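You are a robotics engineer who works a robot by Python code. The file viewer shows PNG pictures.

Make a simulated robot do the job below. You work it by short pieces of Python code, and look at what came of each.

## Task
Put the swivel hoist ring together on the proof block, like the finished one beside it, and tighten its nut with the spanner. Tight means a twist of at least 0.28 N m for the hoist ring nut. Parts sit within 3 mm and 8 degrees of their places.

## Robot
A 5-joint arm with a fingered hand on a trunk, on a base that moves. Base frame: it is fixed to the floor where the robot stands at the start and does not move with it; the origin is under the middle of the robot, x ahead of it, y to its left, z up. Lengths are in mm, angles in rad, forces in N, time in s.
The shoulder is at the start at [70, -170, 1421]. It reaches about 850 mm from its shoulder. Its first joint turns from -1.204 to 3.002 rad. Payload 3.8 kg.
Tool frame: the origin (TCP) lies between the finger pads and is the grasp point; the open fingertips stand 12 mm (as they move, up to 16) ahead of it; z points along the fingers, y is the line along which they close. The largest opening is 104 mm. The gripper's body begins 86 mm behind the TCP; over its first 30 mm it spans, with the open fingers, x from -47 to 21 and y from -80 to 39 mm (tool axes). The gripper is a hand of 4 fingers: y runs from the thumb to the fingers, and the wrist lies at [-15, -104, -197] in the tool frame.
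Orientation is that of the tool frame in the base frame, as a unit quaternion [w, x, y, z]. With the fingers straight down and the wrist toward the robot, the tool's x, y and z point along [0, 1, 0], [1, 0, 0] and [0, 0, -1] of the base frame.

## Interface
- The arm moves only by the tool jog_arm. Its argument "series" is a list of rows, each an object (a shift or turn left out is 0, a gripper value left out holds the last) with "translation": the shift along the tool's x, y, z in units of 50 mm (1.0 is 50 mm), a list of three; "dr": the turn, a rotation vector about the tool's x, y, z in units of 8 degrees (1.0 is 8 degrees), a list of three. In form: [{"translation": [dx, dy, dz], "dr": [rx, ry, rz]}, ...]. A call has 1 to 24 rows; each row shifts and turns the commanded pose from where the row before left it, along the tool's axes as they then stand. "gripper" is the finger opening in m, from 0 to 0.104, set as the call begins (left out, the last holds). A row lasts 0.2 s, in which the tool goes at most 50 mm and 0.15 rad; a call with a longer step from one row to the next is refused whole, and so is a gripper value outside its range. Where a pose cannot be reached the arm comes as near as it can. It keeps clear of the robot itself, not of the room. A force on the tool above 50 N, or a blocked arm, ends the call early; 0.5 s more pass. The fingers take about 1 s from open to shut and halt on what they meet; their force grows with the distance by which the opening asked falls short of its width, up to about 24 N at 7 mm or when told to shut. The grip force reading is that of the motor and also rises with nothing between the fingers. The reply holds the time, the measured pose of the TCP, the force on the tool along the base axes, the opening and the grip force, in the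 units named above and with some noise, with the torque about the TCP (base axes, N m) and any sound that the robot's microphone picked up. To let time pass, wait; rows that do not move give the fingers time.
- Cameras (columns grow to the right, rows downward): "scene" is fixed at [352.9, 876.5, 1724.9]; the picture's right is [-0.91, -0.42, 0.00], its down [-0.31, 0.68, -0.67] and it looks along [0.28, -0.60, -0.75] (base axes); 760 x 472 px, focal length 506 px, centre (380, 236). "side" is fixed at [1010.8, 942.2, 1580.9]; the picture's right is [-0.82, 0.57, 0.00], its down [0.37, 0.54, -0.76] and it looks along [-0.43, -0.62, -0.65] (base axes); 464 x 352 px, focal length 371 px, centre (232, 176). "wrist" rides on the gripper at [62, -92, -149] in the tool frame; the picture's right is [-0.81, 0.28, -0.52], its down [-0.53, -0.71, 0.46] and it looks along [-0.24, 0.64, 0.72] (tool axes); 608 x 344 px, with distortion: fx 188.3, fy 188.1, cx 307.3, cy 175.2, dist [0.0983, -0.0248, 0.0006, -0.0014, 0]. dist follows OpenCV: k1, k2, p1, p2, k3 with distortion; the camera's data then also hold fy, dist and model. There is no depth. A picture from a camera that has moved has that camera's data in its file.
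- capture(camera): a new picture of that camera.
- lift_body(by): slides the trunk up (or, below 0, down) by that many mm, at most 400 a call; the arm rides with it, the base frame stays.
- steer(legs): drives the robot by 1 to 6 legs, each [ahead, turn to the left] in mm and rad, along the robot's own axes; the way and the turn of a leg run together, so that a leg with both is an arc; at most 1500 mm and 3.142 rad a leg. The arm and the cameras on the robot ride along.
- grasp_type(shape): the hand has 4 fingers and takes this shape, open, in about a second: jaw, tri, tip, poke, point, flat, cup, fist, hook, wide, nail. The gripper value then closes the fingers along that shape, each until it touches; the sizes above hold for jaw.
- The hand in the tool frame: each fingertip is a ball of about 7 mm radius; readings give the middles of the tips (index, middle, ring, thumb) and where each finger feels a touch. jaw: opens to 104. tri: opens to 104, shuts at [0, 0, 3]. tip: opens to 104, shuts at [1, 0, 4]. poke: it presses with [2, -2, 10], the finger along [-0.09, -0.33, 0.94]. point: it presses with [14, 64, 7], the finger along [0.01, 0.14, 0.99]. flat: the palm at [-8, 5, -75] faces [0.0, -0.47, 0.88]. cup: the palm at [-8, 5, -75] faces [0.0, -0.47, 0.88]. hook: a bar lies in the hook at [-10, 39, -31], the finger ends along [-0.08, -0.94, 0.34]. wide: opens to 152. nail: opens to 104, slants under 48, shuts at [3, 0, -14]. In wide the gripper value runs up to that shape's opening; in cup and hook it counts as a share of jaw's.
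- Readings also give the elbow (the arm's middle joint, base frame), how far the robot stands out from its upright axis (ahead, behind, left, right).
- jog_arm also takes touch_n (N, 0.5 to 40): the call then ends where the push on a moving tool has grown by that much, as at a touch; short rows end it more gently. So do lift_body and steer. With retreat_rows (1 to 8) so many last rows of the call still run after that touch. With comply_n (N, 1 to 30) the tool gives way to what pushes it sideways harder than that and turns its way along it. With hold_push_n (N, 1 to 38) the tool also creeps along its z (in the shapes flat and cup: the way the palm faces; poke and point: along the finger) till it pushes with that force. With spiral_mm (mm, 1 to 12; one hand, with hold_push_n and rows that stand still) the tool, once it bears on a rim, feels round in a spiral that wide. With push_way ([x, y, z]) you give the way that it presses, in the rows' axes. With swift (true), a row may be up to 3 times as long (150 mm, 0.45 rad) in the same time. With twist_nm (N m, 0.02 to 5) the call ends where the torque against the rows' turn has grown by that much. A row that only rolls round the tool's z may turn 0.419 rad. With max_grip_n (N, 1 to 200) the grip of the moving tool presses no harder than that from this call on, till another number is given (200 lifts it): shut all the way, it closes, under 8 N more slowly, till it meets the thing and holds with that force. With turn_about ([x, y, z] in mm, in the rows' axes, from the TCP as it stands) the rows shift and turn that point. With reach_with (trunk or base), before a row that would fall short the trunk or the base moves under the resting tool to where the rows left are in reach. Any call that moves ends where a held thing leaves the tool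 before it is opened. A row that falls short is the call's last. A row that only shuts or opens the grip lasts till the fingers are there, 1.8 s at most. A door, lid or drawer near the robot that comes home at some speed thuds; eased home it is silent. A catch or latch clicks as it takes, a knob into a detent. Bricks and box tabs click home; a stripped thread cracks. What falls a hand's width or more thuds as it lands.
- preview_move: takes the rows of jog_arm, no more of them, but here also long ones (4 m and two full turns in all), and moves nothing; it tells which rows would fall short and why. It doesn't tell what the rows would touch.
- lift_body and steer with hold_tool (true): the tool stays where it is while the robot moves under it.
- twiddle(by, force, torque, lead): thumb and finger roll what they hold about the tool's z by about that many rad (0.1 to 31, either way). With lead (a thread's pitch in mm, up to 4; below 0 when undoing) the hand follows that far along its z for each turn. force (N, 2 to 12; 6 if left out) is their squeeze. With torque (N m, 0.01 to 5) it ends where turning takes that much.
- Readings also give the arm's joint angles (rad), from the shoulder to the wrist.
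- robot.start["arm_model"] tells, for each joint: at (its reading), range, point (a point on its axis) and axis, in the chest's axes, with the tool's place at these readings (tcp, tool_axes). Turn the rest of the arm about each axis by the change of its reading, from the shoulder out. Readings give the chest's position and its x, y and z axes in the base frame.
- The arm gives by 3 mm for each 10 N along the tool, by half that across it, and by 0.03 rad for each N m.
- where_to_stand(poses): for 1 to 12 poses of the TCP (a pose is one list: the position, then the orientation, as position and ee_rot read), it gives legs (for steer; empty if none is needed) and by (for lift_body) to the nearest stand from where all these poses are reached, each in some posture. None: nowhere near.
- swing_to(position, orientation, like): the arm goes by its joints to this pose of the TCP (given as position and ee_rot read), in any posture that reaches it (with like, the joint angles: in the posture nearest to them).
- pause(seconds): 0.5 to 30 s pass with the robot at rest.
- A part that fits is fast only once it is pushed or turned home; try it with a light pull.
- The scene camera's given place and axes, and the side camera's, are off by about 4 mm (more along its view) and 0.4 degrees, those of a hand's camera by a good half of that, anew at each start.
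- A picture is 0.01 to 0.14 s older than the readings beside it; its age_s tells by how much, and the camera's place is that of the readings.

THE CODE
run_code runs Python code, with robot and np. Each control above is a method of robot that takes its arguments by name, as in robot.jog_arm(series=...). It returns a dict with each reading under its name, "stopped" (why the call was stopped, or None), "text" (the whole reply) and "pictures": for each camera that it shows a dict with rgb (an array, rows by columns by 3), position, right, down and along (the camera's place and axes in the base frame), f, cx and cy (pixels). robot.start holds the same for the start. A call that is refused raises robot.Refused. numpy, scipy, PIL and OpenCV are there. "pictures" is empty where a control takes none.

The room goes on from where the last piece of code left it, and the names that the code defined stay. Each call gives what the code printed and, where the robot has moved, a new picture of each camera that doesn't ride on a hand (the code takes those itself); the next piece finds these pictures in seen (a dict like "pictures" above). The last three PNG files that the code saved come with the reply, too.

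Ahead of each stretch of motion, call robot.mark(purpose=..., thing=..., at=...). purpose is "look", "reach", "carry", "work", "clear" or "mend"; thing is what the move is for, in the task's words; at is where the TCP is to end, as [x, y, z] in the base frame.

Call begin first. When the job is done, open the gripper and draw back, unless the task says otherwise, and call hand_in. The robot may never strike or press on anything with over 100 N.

Request:
begin()

```text
The code runs in /workdir/runs/start0.
clock: 0.0
position: [434.0, -445.4, 1028.2]
ee_rot: [0.0, 0.707, 0.707, -0.001]
force: [0.3, -0.2, 0.1]
ft_torque: [0.01, -0.01, 0.0]
grip_width: 103.7
gripper_force: 0.2
shape: jaw
fingertips: [[6.7, 57.9, 4.1], [-11.3, 59.1, 3.9], [-27.6, 58.9, 0.6], [-0.2, -58.3, 2.2]]
joint angles: [-0.925, 1.871, 0.0, 1.798, 0.0, -0.227, 1.871]
elbow: [170.4, -494.2, 1458.0]
trunk travel left (down, up): [-873.0, 67.0]
robot x, y, heading: [-0.2, 3.5, -0.002]
stands out: [510.0, 272.0, 309.0, 562.0]
chest position: [-0.6, 0.8, 1422.1]
chest axes: [[1.0, 0.0, 0.0], [0.0, 1.0, 0.0003], [0.0, -0.0003, 1.0]]
at 0 s; pictures: scene, side
```

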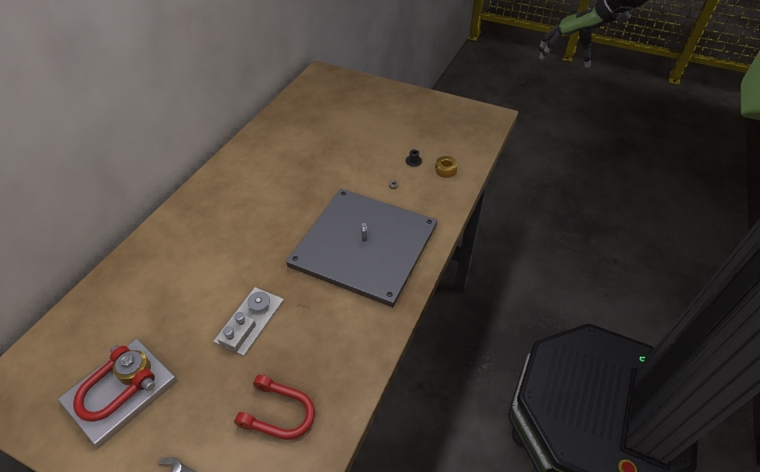

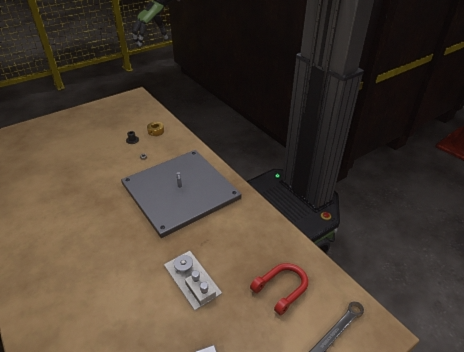

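```python
import numpy as np, cv2, json
from PIL import Image
print(robot.start.keys())
for k,v in robot.start.items():
    if k not in('pictures','text'): print(k,v)
for c,p in robot.start['pictures'].items():
    print(c,{k:(v if k!='rgb' else v.shape) for k,v in p.items()})
def crop(p,x0,y0,x1,y1,s,name):
    im=Image.fromarray(p['rgb'][y0:y1,x0:x1]).resize(((x1-x0)*s,(y1-y0)*s),Image.BICUBIC); im.save(name)
P=robot.start['pictures']
crop(P['scene'],40,320,200,472,6,'a.png')
crop(P['scene'],190,270,340,460,6,'b.png')
crop(P['scene'],330,130,480,260,7,'c.png')
```

```text
dict_keys(['stopped', 'text', 'clock', 'position', 'ee_rot', 'force', 'ft_torque', 'grip_width', 'gripper_force', 'shape', 'fingertips', 'joint angles', 'elbow', 'trunk travel left (down, up)', 'robot x, y, heading', 'stands out', 'chest position', 'chest axes', 'pictures', 'arm_model'])
stopped None
clock 0.0
position [434.0, -445.4, 1028.2]
ee_rot [0.0, 0.707, 0.707, -0.001]
force [0.3, -0.2, 0.1]
ft_torque [0.01, -0.01, 0.0]
grip_width 103.7
gripper_force 0.2
shape jaw
fingertips [[6.7, 57.9, 4.1], [-11.3, 59.1, 3.9], [-27.6, 58.9, 0.6], [-0.2, -58.3, 2.2]]
joint angles [-0.925, 1.871, 0.0, 1.798, 0.0, -0.227, 1.871]
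elbow [170.4, -494.2, 1458.0]
trunk travel left (down, up) [-873.0, 67.0]
robot x, y, heading [-0.2, 3.5, -0.002]
stands out [510.0, 272.0, 309.0, 562.0]
chest position [-0.6, 0.8, 1422.1]
chest axes [[1.0, 0.0, 0.0], [0.0, 1.0, 0.0003], [0.0, -0.0003, 1.0]]
arm_model {'at': [-0.92502, 1.87082, 0.0, 1.79821, 0.0, -0.22759, 1.87082], 'range': [[-1.15192, 2.96706], [-0.40143, 2.56563], [0.0, 0.0], [0.03491, 2.51327], [0.0, 0.0], [-2.00713, 2.00713], [-3.00197, 3.00197]], 'point': [[69.9, -100.0, 0.1], [69.9, -169.2, 0.1], [94.0, -266.5, 18.3], [167.9, -493.5, 36.9], [227.1, -501.6, -37.5], [329.9, -460.1, -195.2], [363.0, -460.1, -239.1]], 'axis': [[0.0, -1.0, 0.0003], [-0.6019, 0.0002, 0.7986], [0.0, 0.0, 0.0], [0.7629, 0.2957, 0.5749], [0.0, 0.0, 0.0], [0.7629, 0.2957, 0.5749], [0.6019, -0.0003, -0.7986]], 'slides': [False, False, False, False, False, False, False], 'tcp': [434.3, -445.2, -392.4], 'tool_axes': [[0.0, 1.0, -0.0003], [1.0, 0.0, 0.0001], [0.0001, -0.0003, -1.0]]}
scene {'position': array([ 352.9,  876.5, 1724.9]), 'right': array([-0.9078, -0.4194,  0.    ]), 'down': array([-0.3132,  0.6779, -0.6651]), 'along': array([ 0.2789, -0.6038, -0.7468]), 'f': 506.2, 'cx': 380.0, 'cy': 236.0, 'age_s': 0.137, 'rgb': (472, 760, 3)}
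wrist {'position': array([ 342.9, -385.2, 1178. ]), 'right': array([ 0.275 , -0.8107,  0.5168]), 'down': array([-0.7125, -0.5328, -0.4565]), 'along': array([ 0.6454, -0.2427, -0.7242]), 'f': 188.3, 'cx': 307.3, 'cy': 175.2, 'fy': 188.1, 'dist': array([ 0.0983, -0.0248,  0.0006, -0.0014,  0.    ]), 'model': 'radial', 'age_s': 0.111, 'rgb': (344, 608, 3)}
side {'position': array([1010.8,  942.2, 1580.9]), 'right': array([-0.8209,  0.571 ,  0.    ]), 'down': array([ 0.3729,  0.5361, -0.7573]), 'along': array([-0.4325, -0.6217, -0.653 ]), 'f': 371.0, 'cx': 232.0, 'cy': 176.0, 'age_s': 0.112, 'rgb': (352, 464, 3)}
at 0 s; pictures: a.png, b.png, c.png
```

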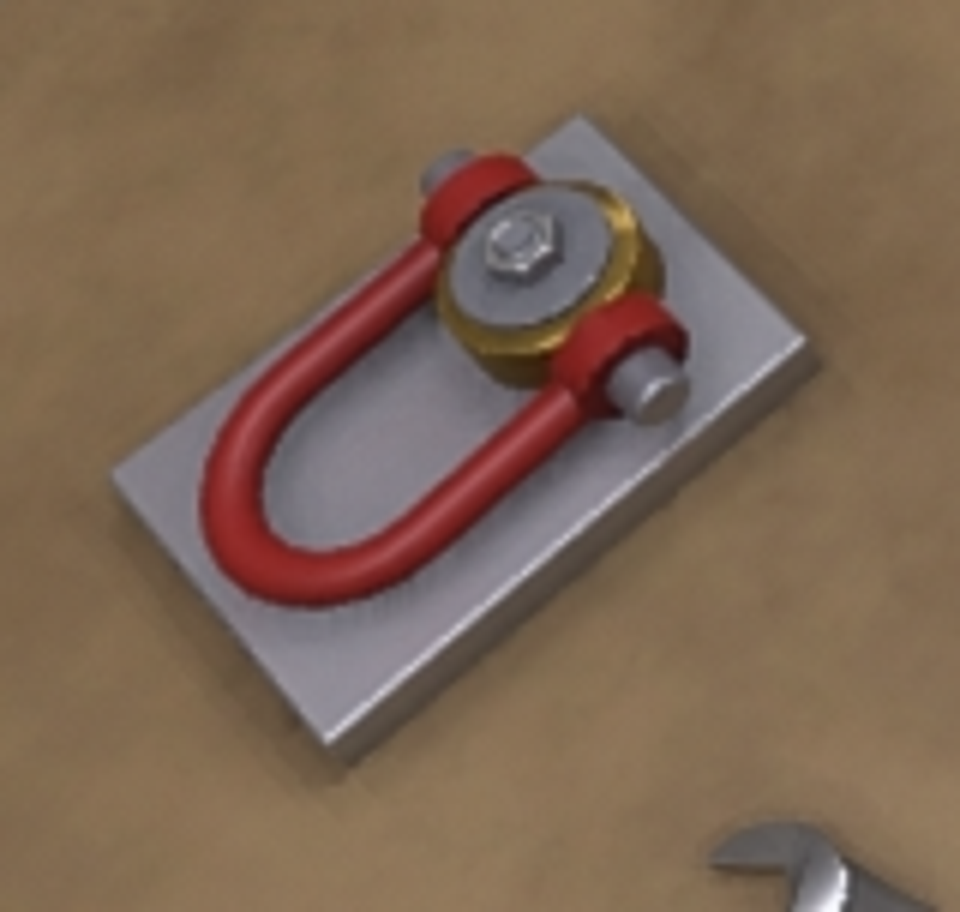

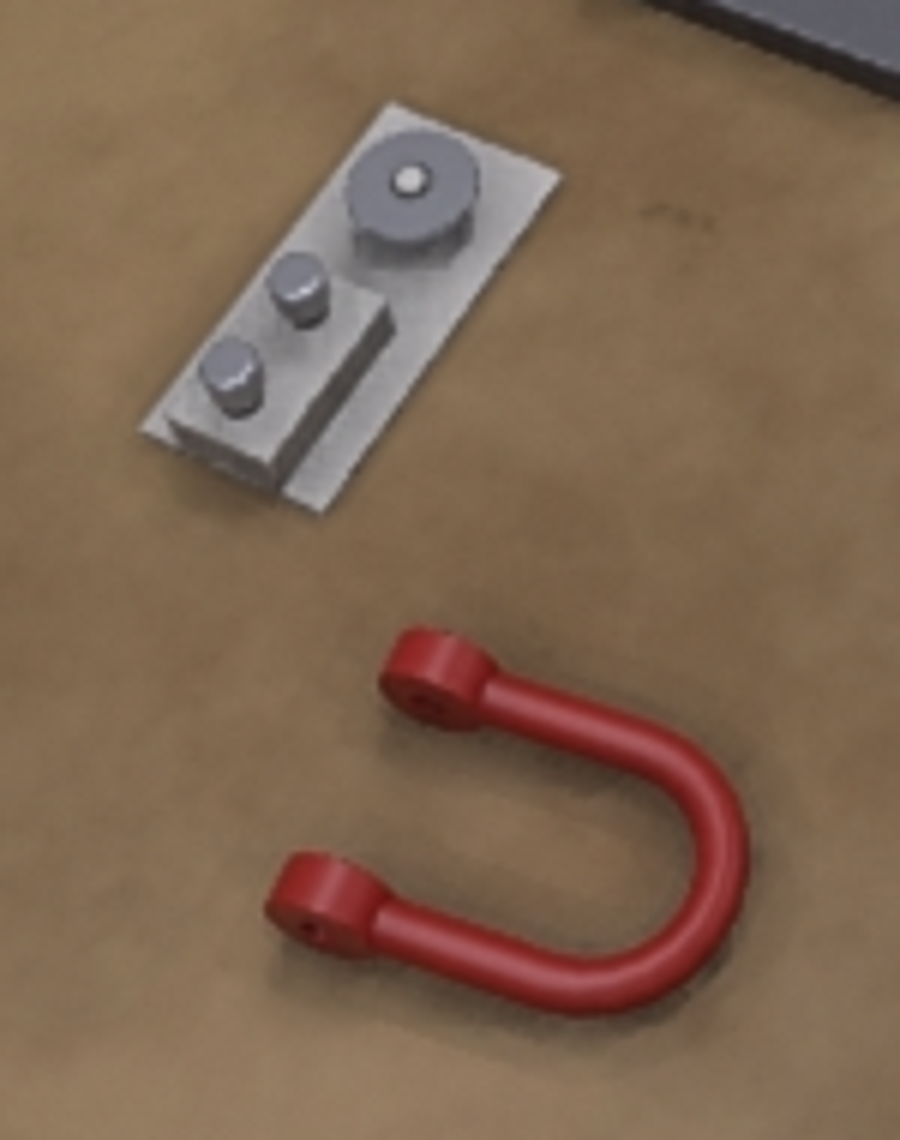

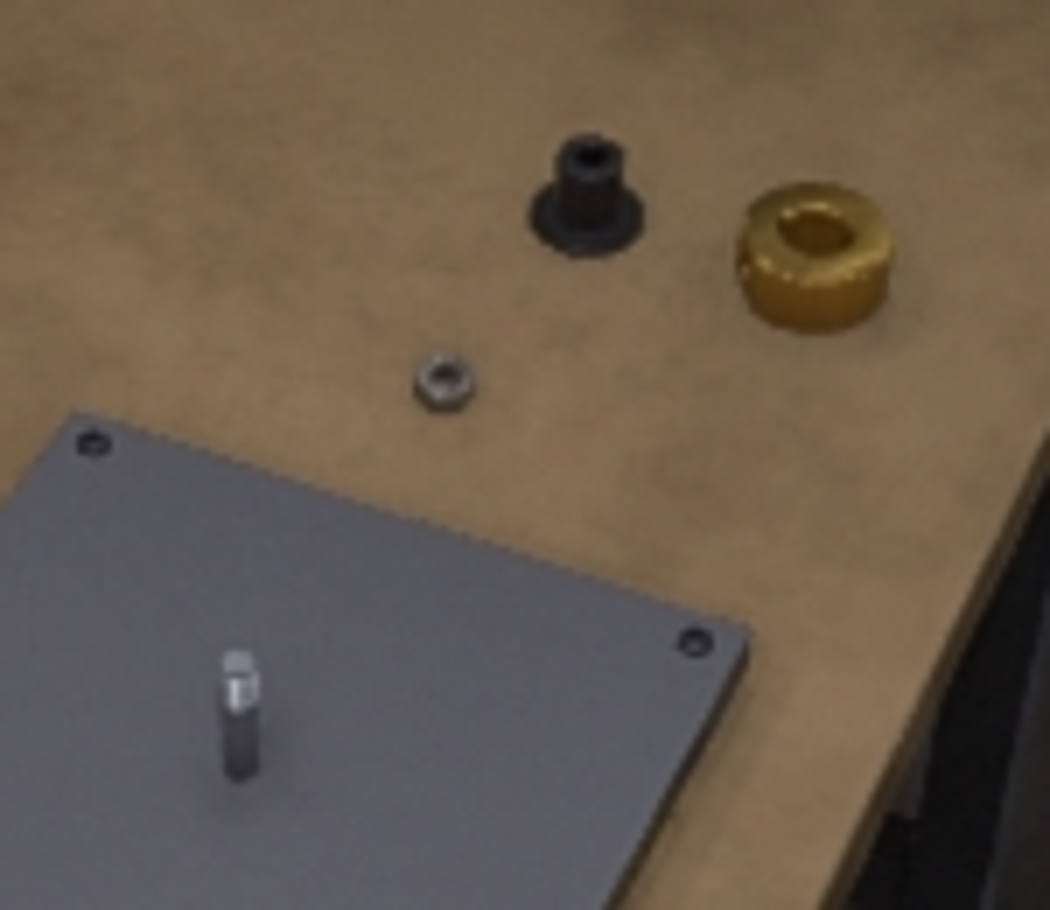

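```python
crop(P['side'],150,235,380,352,5,'a.png')
crop(P['side'],110,110,250,245,7,'b.png')
crop(P['wrist'],0,0,608,344,2,'c.png')
print(robot.start['text'])
```

```text
clock: 0.0
position: [434.0, -445.4, 1028.2]
ee_rot: [0.0, 0.707, 0.707, -0.001]
force: [0.3, -0.2, 0.1]
ft_torque: [0.01, -0.01, 0.0]
grip_width: 103.7
gripper_force: 0.2
shape: jaw
fingertips: [[6.7, 57.9, 4.1], [-11.3, 59.1, 3.9], [-27.6, 58.9, 0.6], [-0.2, -58.3, 2.2]]
joint angles: [-0.925, 1.871, 0.0, 1.798, 0.0, -0.227, 1.871]
elbow: [170.4, -494.2, 1458.0]
trunk travel left (down, up): [-873.0, 67.0]
robot x, y, heading: [-0.2, 3.5, -0.002]
stands out: [510.0, 272.0, 309.0, 562.0]
chest position: [-0.6, 0.8, 1422.1]
chest axes: [[1.0, 0.0, 0.0], [0.0, 1.0, 0.0003], [0.0, -0.0003, 1.0]]
at 0 s; pictures: a.png, b.png, c.png
```

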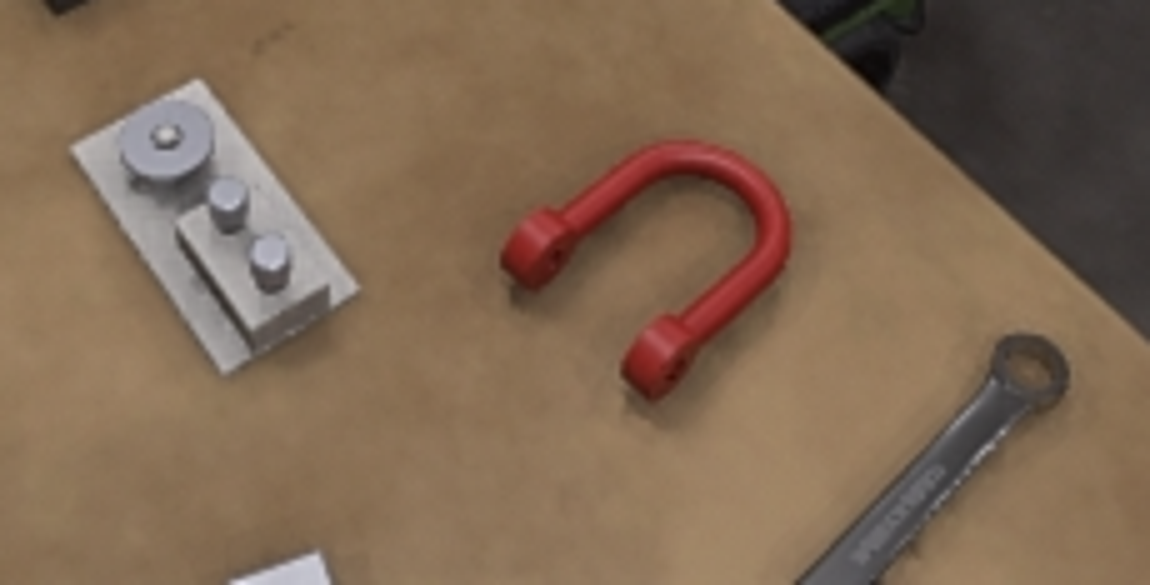

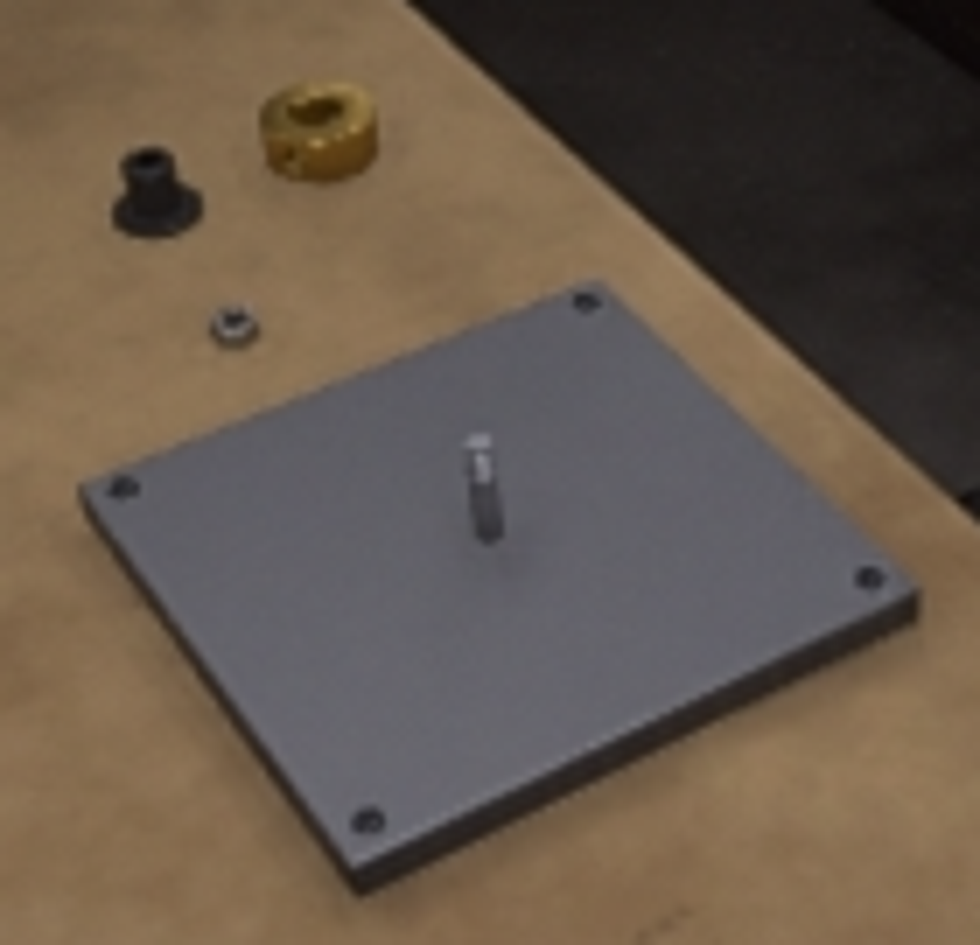

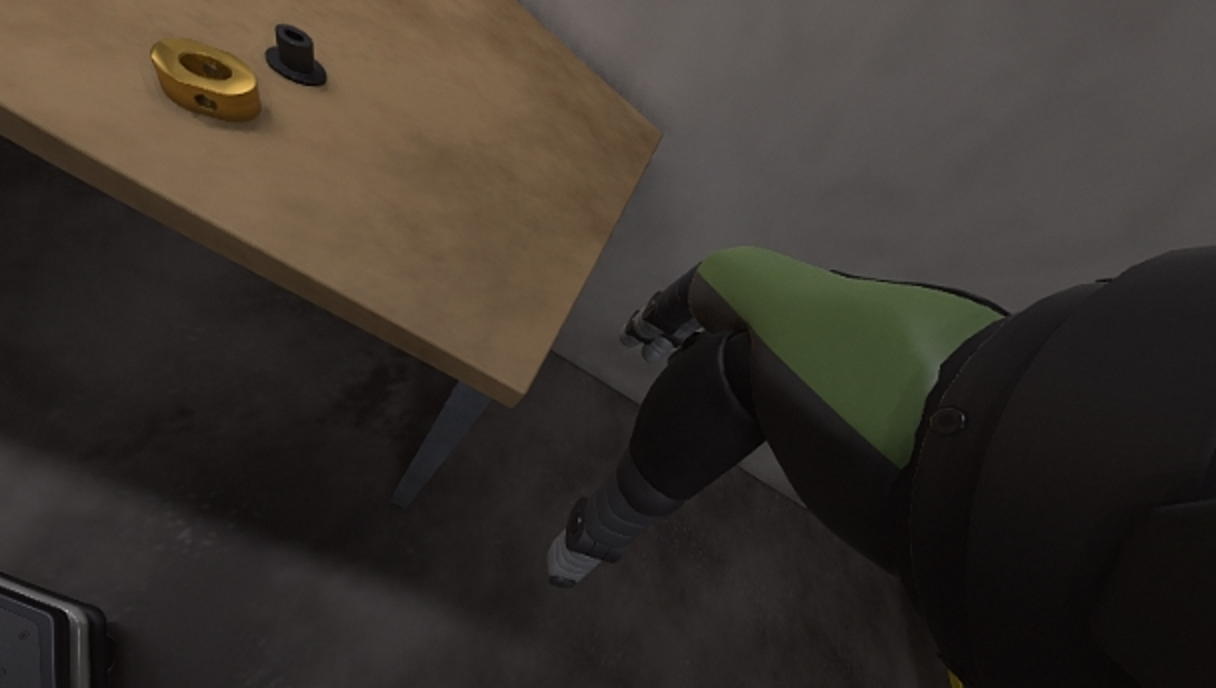

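```python
from scipy.spatial.transform import Rotation as Rot
def cap(cam,n=1):
    acc=None
    for i in range(n):
        r=robot.capture(camera=cam); p=r['pictures'][cam]
        acc=p['rgb'].astype(float) if acc is None else acc+p['rgb']
    p=dict(p); p['rgb']=np.clip(acc/n+0.5,0,255).astype(np.uint8); p['f32']=acc/n; p['r']={k:v for k,v in r.items() if k!='pictures'}
    return p
def Rc(p):
    R=np.array([p['right'],p['down'],p['along']],float)
    U,_,Vt=np.linalg.svd(R); return U@Vt
def Kd(p):
    K=np.array([[p['f'],0,p['cx']],[0,p.get('fy',p['f']),p['cy']],[0,0,1.]])
    return K,np.array(p.get('dist',np.zeros(5)),float)
def ray(p,u,v):
    K,d=Kd(p)
    x=cv2.undistortPointsIter(np.array([[[u,v]]],float),K,d,None,None,(3,100,1e-9))[0,0]
    r=Rc(p).T@np.array([x[0],x[1],1]); return np.array(p['position'],float),r/np.linalg.norm(r)
def proj(p,X):
    X=np.atleast_2d(np.array(X,float)); K,d=Kd(p)
    c=(X-np.array(p['position']))@Rc(p).T
    return cv2.projectPoints(c,np.zeros(3),np.zeros(3),K,d)[0][:,0]
def onz(p,u,v,z):
    o,r=ray(p,u,v); return o+r*(z-o[2])/r[2]
def tri(obs):
    A=np.zeros((3,3));b=np.zeros(3)
    for p,u,v in obs:
        o,r=ray(p,u,v); M=np.eye(3)-np.outer(r,r); A+=M;b+=M@o
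    X=np.linalg.solve(A,b)
    return X,[np.round(proj(p,X)[0]-[u,v],1) for p,u,v in obs]
S0=cap('scene',12); D0=cap('side',12); W0=cap('wrist',12)
print(S0['r']['clock'],W0['r']['clock'])
def zoom(p,x0,y0,x1,y1,s,name,grid=10,gamma=1.0,pts=None):
    a=p.get('f32',p['rgb']).astype(np.float32)
    a=255*(a/255)**gamma
    im=cv2.resize(a[y0:y1,x0:x1],None,fx=s,fy=s,interpolation=cv2.INTER_CUBIC)
    im=np.ascontiguousarray(np.clip(im,0,255).astype(np.uint8))
    if grid:
        for x in range((x0//grid+1)*grid,x1,grid):
            X=int((x-x0)*s); cv2.line(im,(X,0),(X,8),(255,255,0),1); cv2.putText(im,str(x),(X-12,20),0,0.4,(255,255,0),1)
        for y in range((y0//grid+1)*grid,y1,grid):
            Y=int((y-y0)*s); cv2.line(im,(0,Y),(8,Y),(255,255,0),1); cv2.putText(im,str(y),(10,Y+4),0,0.4,(255,255,0),1)
    if pts is not None:
        for q in pts:
            cv2.circle(im,(int(round((q[0]-x0)*s)),int(round((q[1]-y0)*s))),1,(0,255,0),-1)
    if name: Image.fromarray(im).save(name)
    return im
zoom(S0,55,335,185,450,8,'a.png',gamma=0.8)
zoom(S0,380,140,470,200,12,'b.png',gamma=0.7)
zoom(W0,65,0,175,70,10,'c.png',gamma=0.7)
```

```text
Traceback (most recent call last):
  File "code3", line 33, in <module>
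    print(S0['r']['clock'],W0['r']['clock'])
          ~~~~~~~^^^^^^^^^
KeyError: 'clock'
at 0 s; pictures: none, as the robot has not moved
```

```python
print(S0['r'])
def zoom(p,x0,y0,x1,y1,s,name,grid=10,gamma=1.0,pts=None):
    a=p.get('f32',p['rgb']).astype(np.float32)
    a=255*(a/255)**gamma
    im=cv2.resize(a[y0:y1,x0:x1],None,fx=s,fy=s,interpolation=cv2.INTER_CUBIC)
    im=np.ascontiguousarray(np.clip(im,0,255).astype(np.uint8))
    if grid:
        for x in range((x0//grid+1)*grid,x1,grid):
            X=int((x-x0)*s); cv2.line(im,(X,0),(X,8),(255,255,0),1); cv2.putText(im,str(x),(X-12,20),0,0.4,(255,255,0),1)
        for y in range((y0//grid+1)*grid,y1,grid):
            Y=int((y-y0)*s); cv2.line(im,(0,Y),(8,Y),(255,255,0),1); cv2.putText(im,str(y),(10,Y+4),0,0.4,(255,255,0),1)
    if pts is not None:
        for q in pts:
            cv2.circle(im,(int(round((q[0]-x0)*s)),int(round((q[1]-y0)*s))),1,(0,255,0),-1)
    if name: Image.fromarray(im).save(name)
    return im
zoom(S0,55,335,185,450,8,'a.png',gamma=0.8)
zoom(S0,380,140,470,200,12,'b.png',gamma=0.7)
zoom(W0,65,0,175,70,10,'c.png',gamma=0.7)
```

```text
{'stopped': None, 'text': 'taken', 'taken': ''}
at 0 s; pictures: a.png, b.png, c.png
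```

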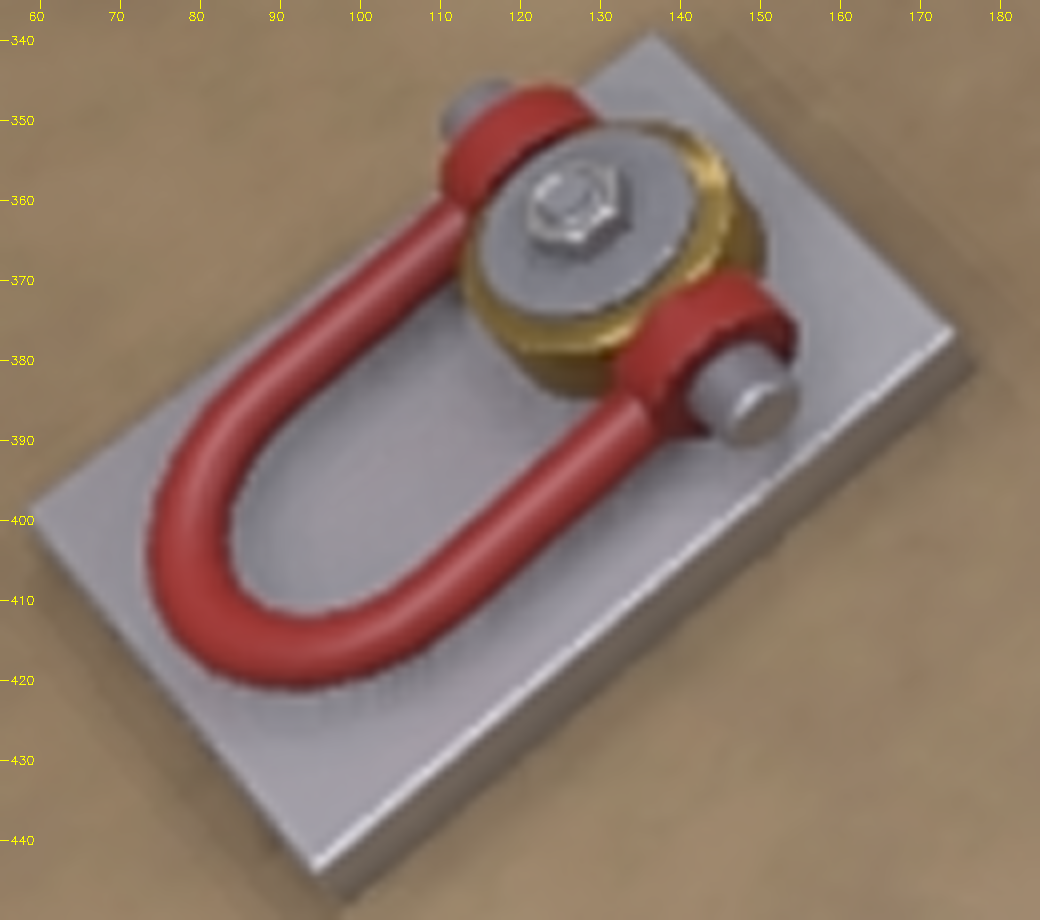

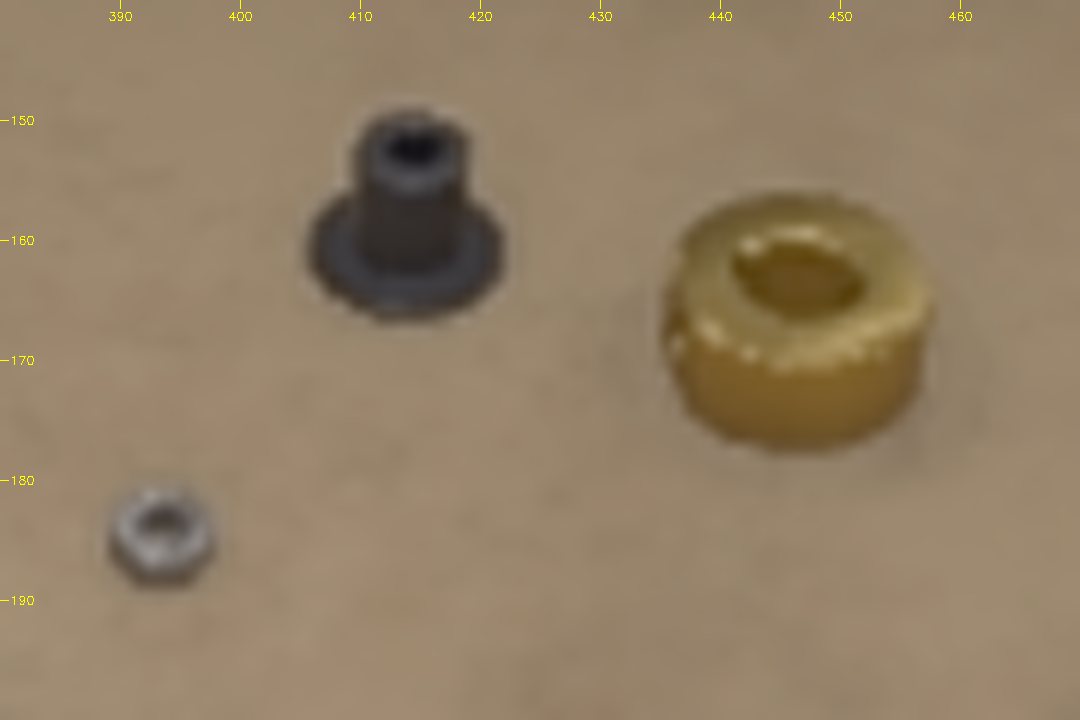

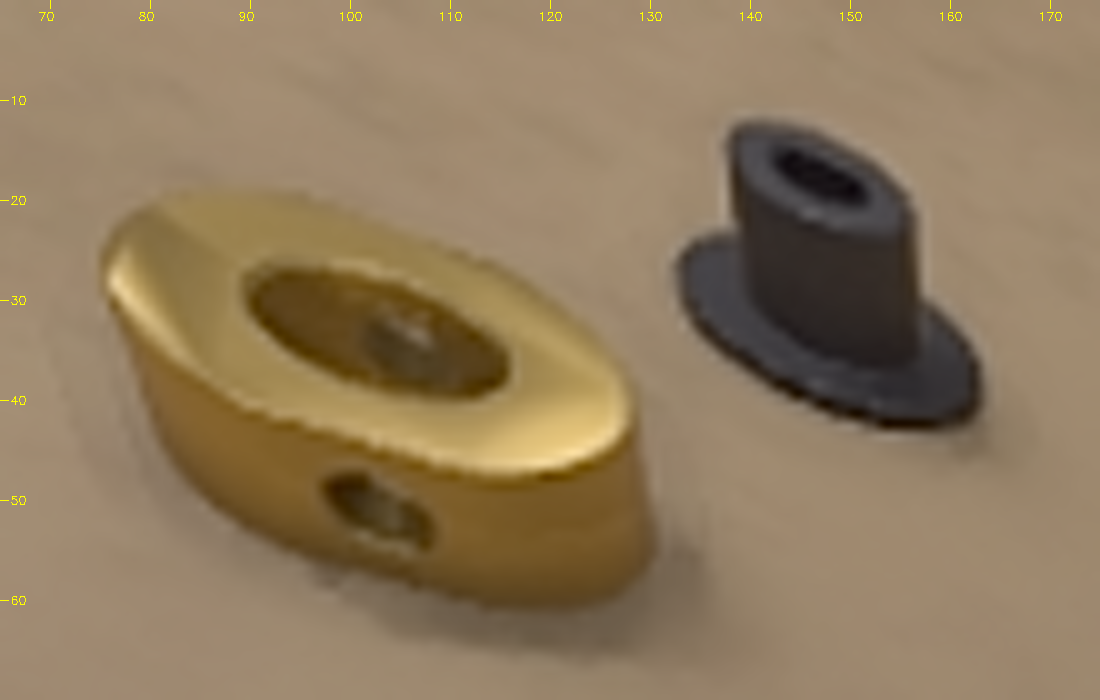

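```python
zoom(S0,280,180,445,312,7,'a.png',gamma=0.7)
zoom(D0,115,115,250,245,8,'b.png',gamma=0.7)
zoom(S0,205,280,295,360,12,'c.png',gamma=0.9)
```

```text
at 0 s; pictures: a.png, b.png, c.png
```

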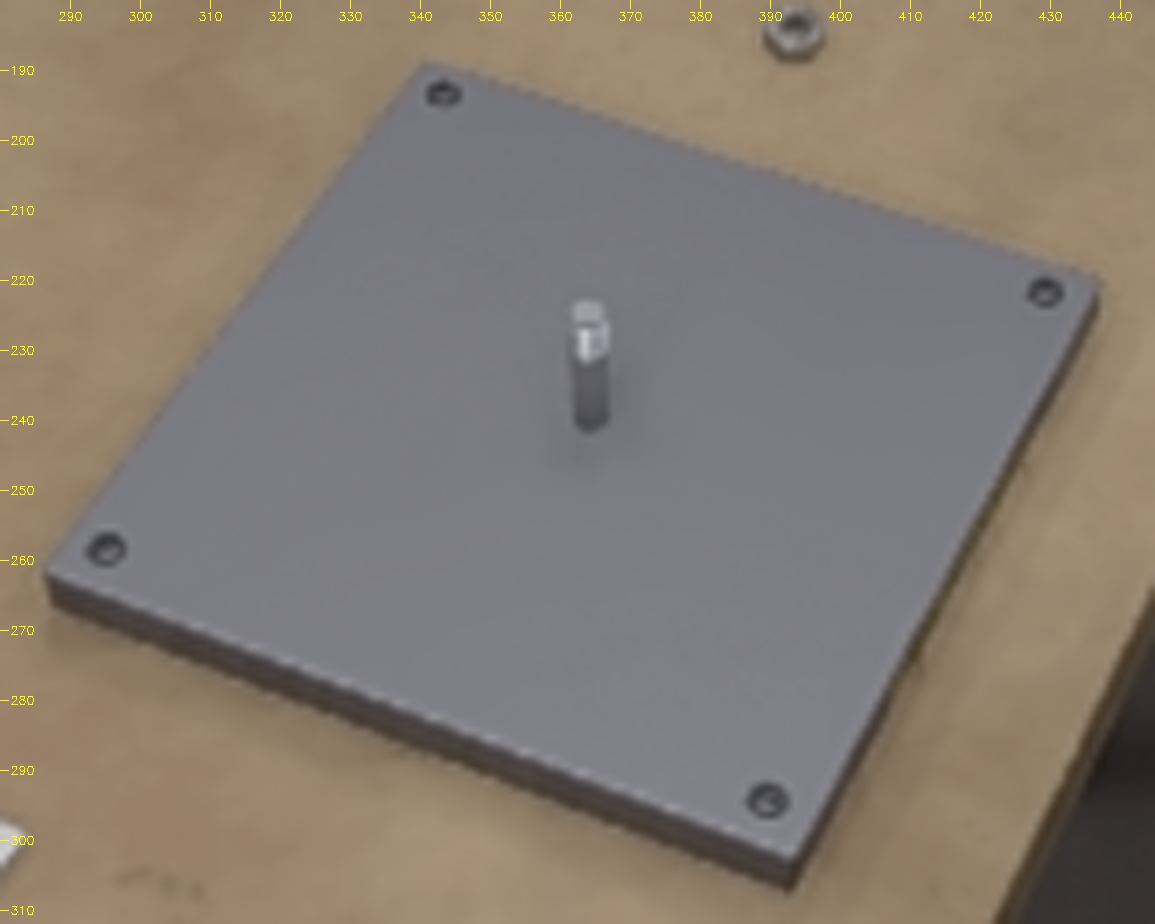

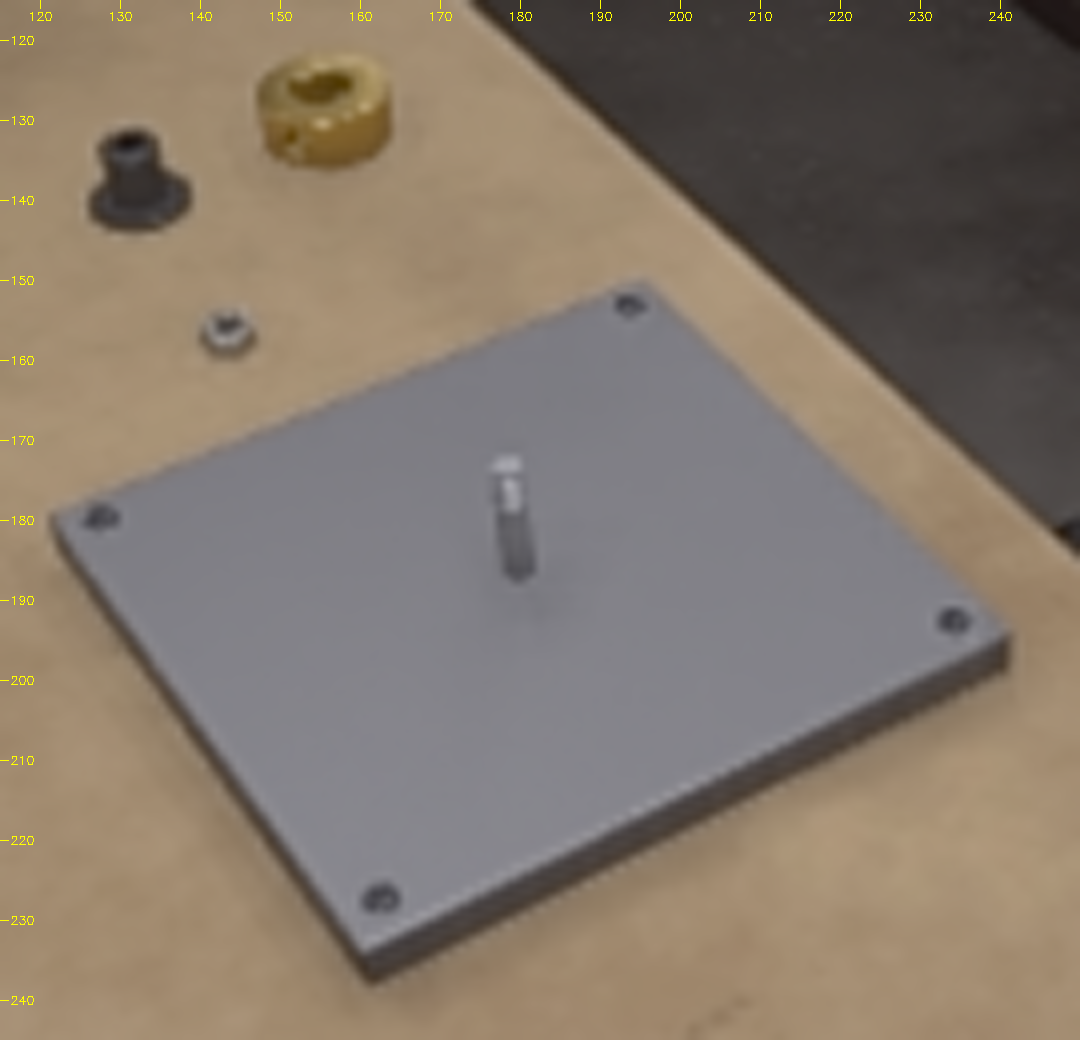

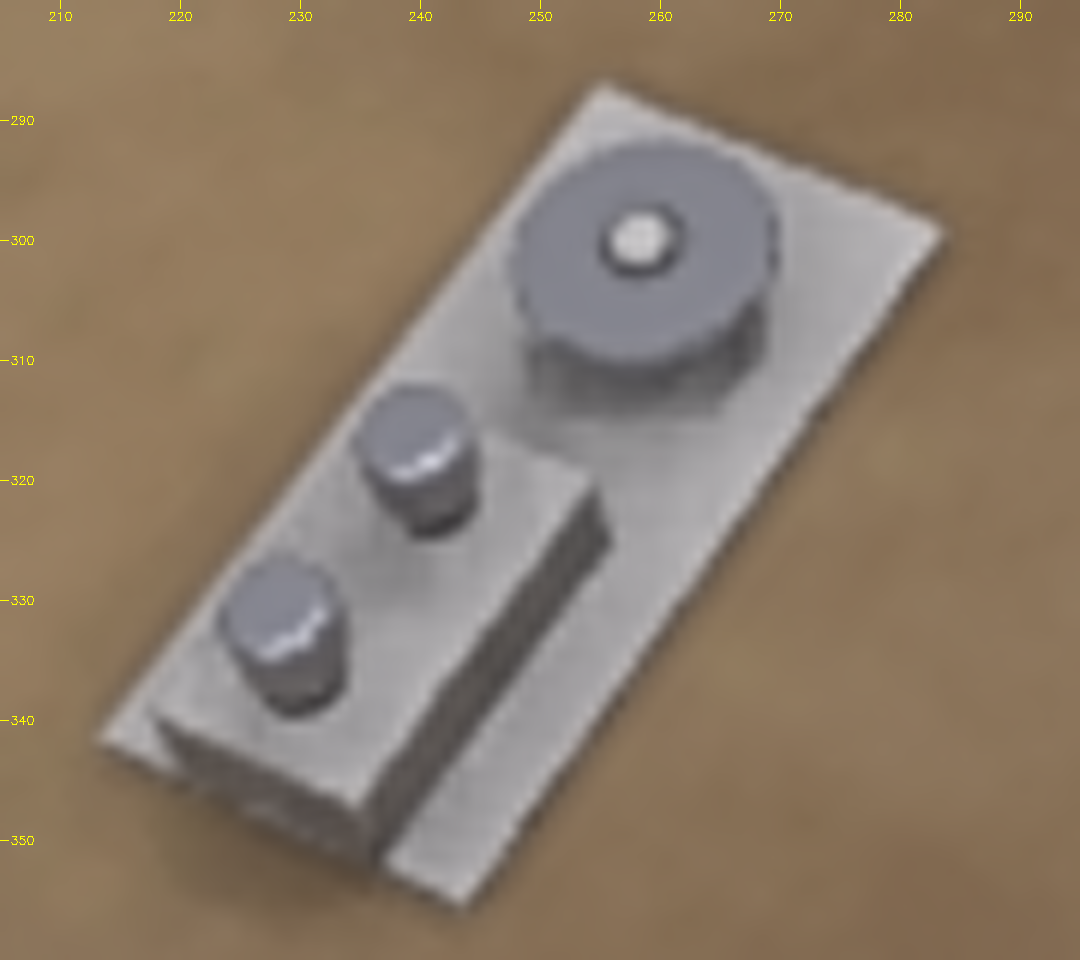

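```python
zoom(D0,155,243,235,318,12,'a.png',gamma=0.9)
zoom(D0,240,252,375,352,8,'b.png',gamma=0.8)
zoom(S0,150,365,325,472,7,'c.png',gamma=0.8)
```

```text
at 0 s; pictures: a.png, b.png, c.png
```

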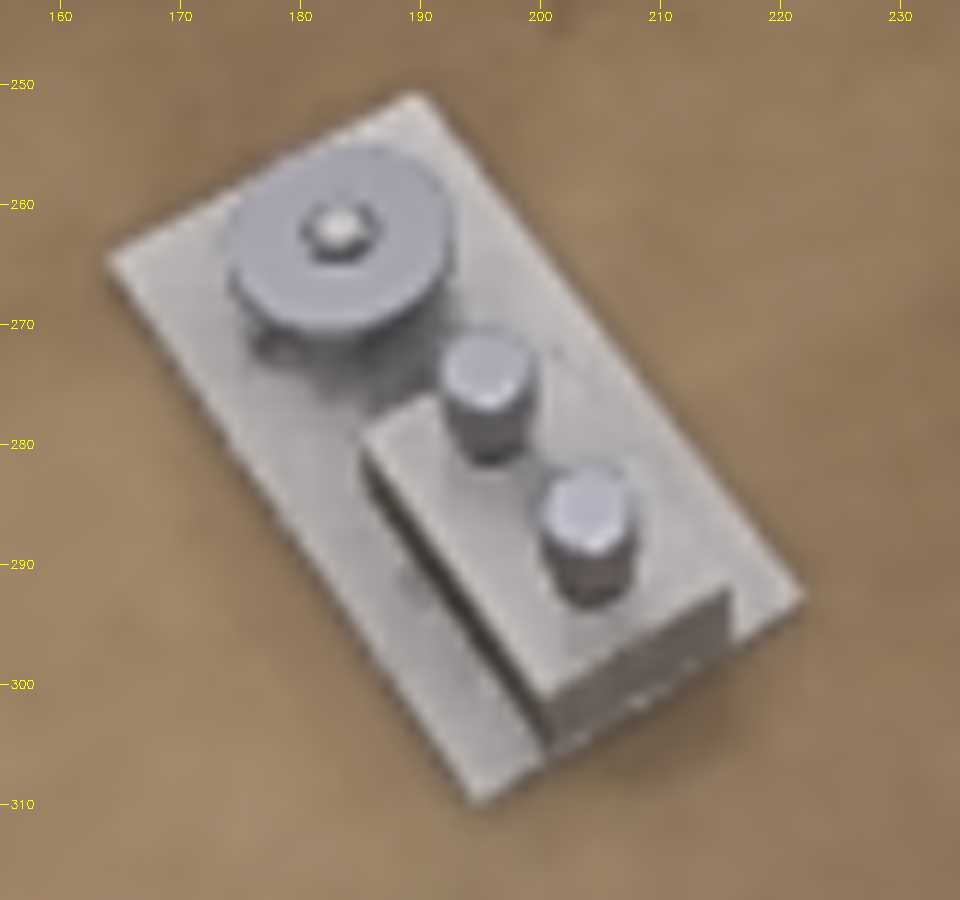

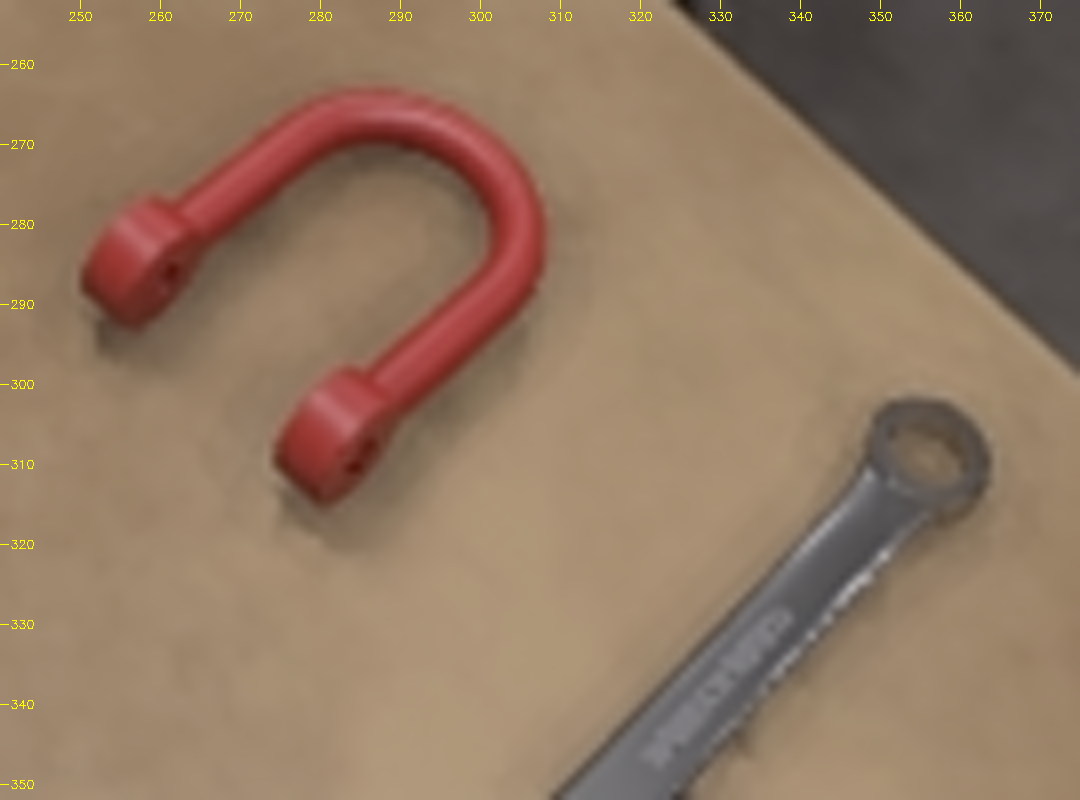

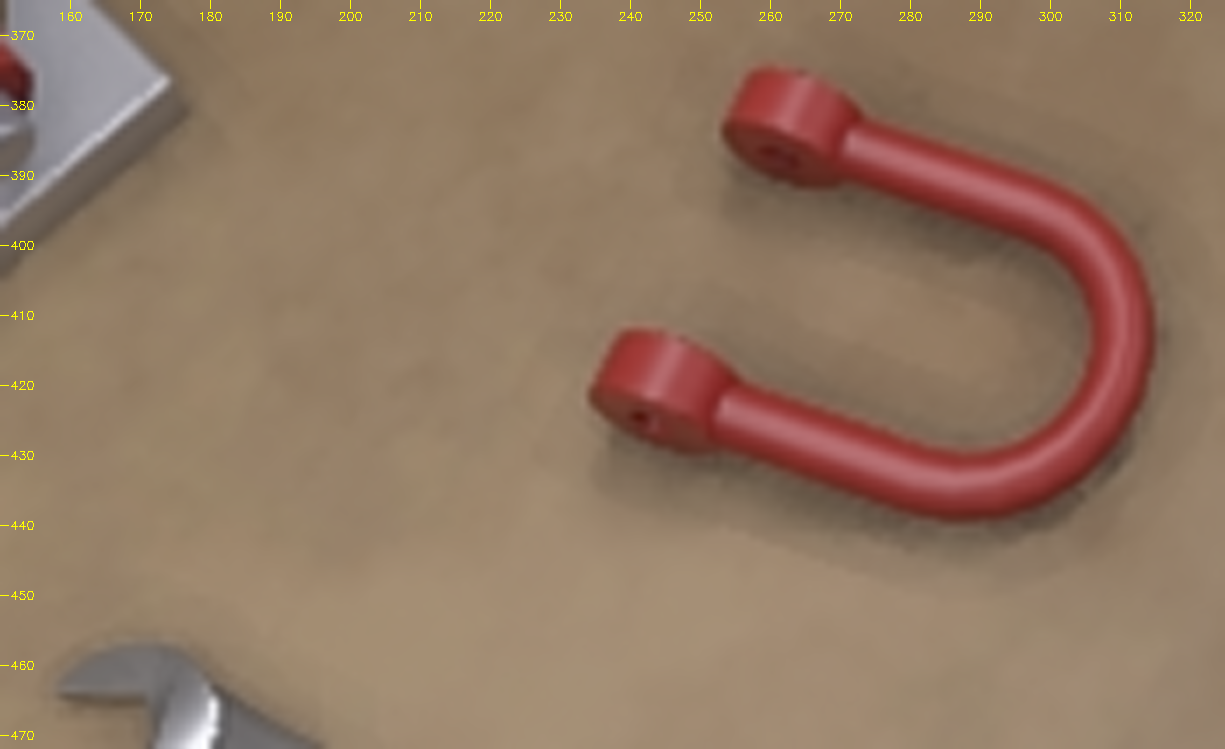

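```python
np.set_printoptions(precision=1,suppress=True,linewidth=160)
def z2(x0,y0,s,X,Y): return (x0+X/s,y0+Y/s)
sA=lambda X,Y:z2(280,180,7,X,Y); dA=lambda X,Y:z2(115,115,8,X,Y)
sH=lambda X,Y:z2(205,280,12,X,Y); dH=lambda X,Y:z2(155,243,12,X,Y)
sB=lambda X,Y:z2(150,365,7,X,Y); dB=lambda X,Y:z2(240,252,8,X,Y)
sC=lambda X,Y:z2(380,140,12,X,Y); wC=lambda X,Y:z2(65,0,10,X,Y)
F={
'h1':dict(S=sA(443,94),D=dA(101,517)),
'h2':dict(S=sA(1045,292),D=dA(629,305)),
'h3':dict(S=sA(768,801),D=dA(954,621)),
'h4':dict(S=sA(106,549),D=dA(381,898)),
'c3':dict(S=sA(794,858),D=dA(1011,634)),
'c3b':dict(S=sA(792,891),D=dA(1008,668)),
'c4':dict(S=sA(46,572),D=dA(366,955)),
'c4b':dict(S=sA(52,604),D=dA(372,985)),
'studtop':dict(S=sA(588,312),D=dA(507,464)),
'studbase':dict(S=sA(591,418),D=dA(519,570)),
'bushtop':dict(S=sC(413,149),D=dA(129,143),W=wC(820,177)),
'ringtop':dict(S=sC(800,277),D=dA(322,86),W=wC(378,329)),
'nuttop':dict(S=sC(162,523),D=dA(228,326)),
'peg':dict(S=sH(640,238),D=dH(339,226)),
'pin1':dict(S=sH(414,430),D=dH(487,368)),
'pin2':dict(S=sH(281,606),D=dH(589,508)),
'p1':dict(S=sH(603,82),D=dH(106,260)),
'p2':dict(S=sH(945,230),D=dH(417,91)),
'p3':dict(S=sH(464,908),D=dH(806,596)),
'p4':dict(S=sH(97,739),D=dH(478,806)),
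'b3':dict(S=sH(360,806),D=dH(730,587)),
'b4':dict(S=sH(152,711),D=dH(546,697)),
'eye1':dict(S=sB(779,156),D=dB(171,272)),
'eye2':dict(S=sB(643,419),D=dB(362,458)),
}
cams=dict(S=S0,D=D0,W=W0)
XX={}
for k,o in F.items():
    X,res=tri([(cams[c],*uv) for c,uv in o.items()]); XX[k]=X; print(k,X,res)
```

```text
h1 [801.9 115.1 883.9] [array([-0.2,  1.9]), array([-0.9, -1.3])]
h2 [582.4 112.5 881.2] [array([-0.2,  1.7]), array([-0.7, -1. ])]
h3 [582.4 334.  882.2] [array([-0.2,  1.5]), array([-0.7, -0.9])]
h4 [802.1 336.5 885.5] [array([-0.3,  1.8]), array([-0.9, -1.2])]
c3 [568.3 347.5 879.4] [array([-0.3,  1.7]), array([-0.8, -1. ])]
c3b [568.7 347.2 862.6] [array([-0.2,  1.5]), array([-0.7, -0.8])]
c4 [815.3 350.7 882.1] [array([-0.4,  2.2]), array([-1.1, -1.5])]
c4b [815.2 351.1 867.7] [array([-0.3,  1.9]), array([-1. , -1.4])]
studtop [692.1 224.7 931.3] [array([-0.2,  1.9]), array([-0.9, -1.2])]
studbase [692.4 224.6 882.4] [array([-0.2,  1.8]), array([-0.8, -1.1])]
bushtop [702.4 -89.5 892.4] [array([-0.3,  1.7]), array([-0.9, -1.3]), array([-0.4,  0.3])]
ringtop [615.  -91.1 886.9] [array([-0.5,  1.6]), array([-0.9, -1.3]), array([-1. ,  0.4])]
nuttop [712.   20.4 870.9] [array([-0.2,  2.1]), array([-0.9, -1.4])]
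peg [811.8 459.9 889.1] [array([-0.4,  1.6]), array([-0.9, -1.1])]
pin1 [811.5 516.5 911. ] [array([-0.5,  1.8]), array([-1. , -1.3])]
pin2 [811.6 551.3 911.1] [array([-0.5,  1.7]), array([-1. , -1.2])]
p1 [846.7 426.1 868.7] [array([-0.4,  2. ]), array([-1.1, -1.4])]
p2 [777.2 426.3 868.4] [array([-0.3,  1.5]), array([-0.8, -1. ])]
p3 [776.9 566.3 870.3] [array([-0.4,  1.2]), array([-0.7, -0.8])]
p4 [846.1 567.3 871.2] [array([-0.5,  1.6]), array([-1. , -1.2])]
b3 [792.6 565.7 887.7] [array([-0.5,  1.6]), array([-0.9, -1.1])]
b4 [830.6 566.4 889.8] [array([-0.5,  1.6]), array([-0.9, -1.2])]
eye1 [705.  610.2 887.4] [array([-0.3,  1.1]), array([-0.6, -0.7])]
eye2 [698.  679.2 885.8] [array([-0.4,  1.3]), array([-0.7, -0.8])]
at 0 s; pictures: none, as the robot has not moved
```

```python
AM=robot.start['arm_model']
q0=np.array(AM['at']); PT=np.array(AM['point'],float); AX=np.array(AM['axis'],float); RG=np.array(AM['range'])
IDX=[0,1,3,5,6]
T0=np.array(AM['tcp'],float); R0=np.array(AM['tool_axes'],float).T
U_,_,Vt_=np.linalg.svd(R0); R0=U_@Vt_
def rod(a,t):
    a=a/np.linalg.norm(a); K=np.array([[0,-a[2],a[1]],[a[2],0,-a[0]],[-a[1],a[0],0]])
    return np.eye(3)+np.sin(t)*K+(1-np.cos(t))*K@K
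def Rz(t): return rod(np.array([0,0,1.]),t)
def fk(q5,full=False):
    R=np.eye(3); t=np.zeros(3); pts=[]; axs=[]
    for j,i in enumerate(IDX):
        pts.append(R@PT[i]+t); axs.append(R@AX[i])
        Ri=rod(AX[i],q5[j]-q0[i]); ti=PT[i]-Ri@PT[i]
        t=R@ti+t; R=R@Ri
    if full: return R@T0+t,R@R0,np.array(pts),np.array(axs)
    return R@T0+t,R@R0
np.set_printoptions(precision=3,suppress=True,linewidth=170)
p,R,pts,axs=fk(np.zeros(5),True); print(p,R,pts,axs,sep='\n')
print('roll axis in tool',R0.T@AX[6],'wrist',R0.T@(PT[5]-T0))
np.set_printoptions(precision=1,suppress=True,linewidth=170)
zt=866
for nm,uv in dict(c1=(518,111),c2=(314,62),e1=(350,470),e2=(0,357)).items(): print(nm,onz(S0,*uv,zt))
for nm,uv in dict(c1=(141,87),c3=(419,343),ringend=dB(930,457),sp=dB(615,795)).items(): print(nm,onz(D0,*uv,zt+(5 if nm in('ringend','sp') else 0)))
print('open jaw',onz(S0,*sB(60,692),zt+5),onz(S0,*sB(150,700),zt+5))
print('sample', onz(S0,55+570/8,335+203/8,zt+12+45))
for uv in [(655,33),(955,330),(315,872),(30,508)]: print(onz(S0,55+uv[0]/8,335+uv[1]/8,zt+12))
def quat(R):
    q=Rot.from_matrix(R).as_quat(); return [float(q[3]),float(q[0]),float(q[1]),float(q[2])]
def q2R(q): return Rot.from_quat([q[1],q[2],q[3],q[0]]).as_matrix()
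RD=np.array([[0,1,0],[1,0,0],[0,0,-1.]]).T
for yaw in (0,0.4,0.8):
    r=robot.where_to_stand(poses=[[702,-90,890]+quat(Rz(yaw)@RD),[692,224,910]+quat(Rz(yaw)@RD)]); print(yaw,r['text'])
```

```text
[  34.694 -154.559 -843.159]
[[-0.     0.799 -0.602]
 [ 1.    -0.    -0.   ]
 [-0.    -0.602 -0.799]]
[[  69.9   -100.       0.1  ]
 [  69.917 -169.2      0.108]
 [  99.607 -169.322 -339.372]
 [  69.973 -169.437 -622.836]
 [  69.995 -169.467 -677.817]]
[[ 0. -1.  0.]
 [-1. -0. -0.]
 [ 0. -1.  0.]
 [ 0. -1.  0.]
 [ 0. -0. -1.]]
roll axis in tool [-0.     0.602  0.799] wrist [ -14.959 -104.38  -197.206]
c1 [ 513.3 -429.1  866. ]
c2 [1189.9 -420.   866. ]
e1 [506.  660.2 866. ]
e2 [1192.6  756.2  866. ]
c1 [ 524.6 -408.2  866. ]
c3 [522.8 875.6 866. ]
ringend [570.5 759.4 871. ]
sp [699.  775.3 871. ]
open jaw [789.6 782.5 871. ] [769.6 775.2 871. ]
sample [931.8 676.5 923. ]
[977.9 622.9 878. ]
[863.1 653.1 878. ]
[902.9 803.  878. ]
[1018.3  770.7  878. ]
0 legs: [[0.0, 1.25], [237.2, 0.0], [0.0, -0.726]]
by: -100.0
0.4 legs: None
by: None
0.8 legs: None
by: None
at 0 s; pictures: scene, side
```

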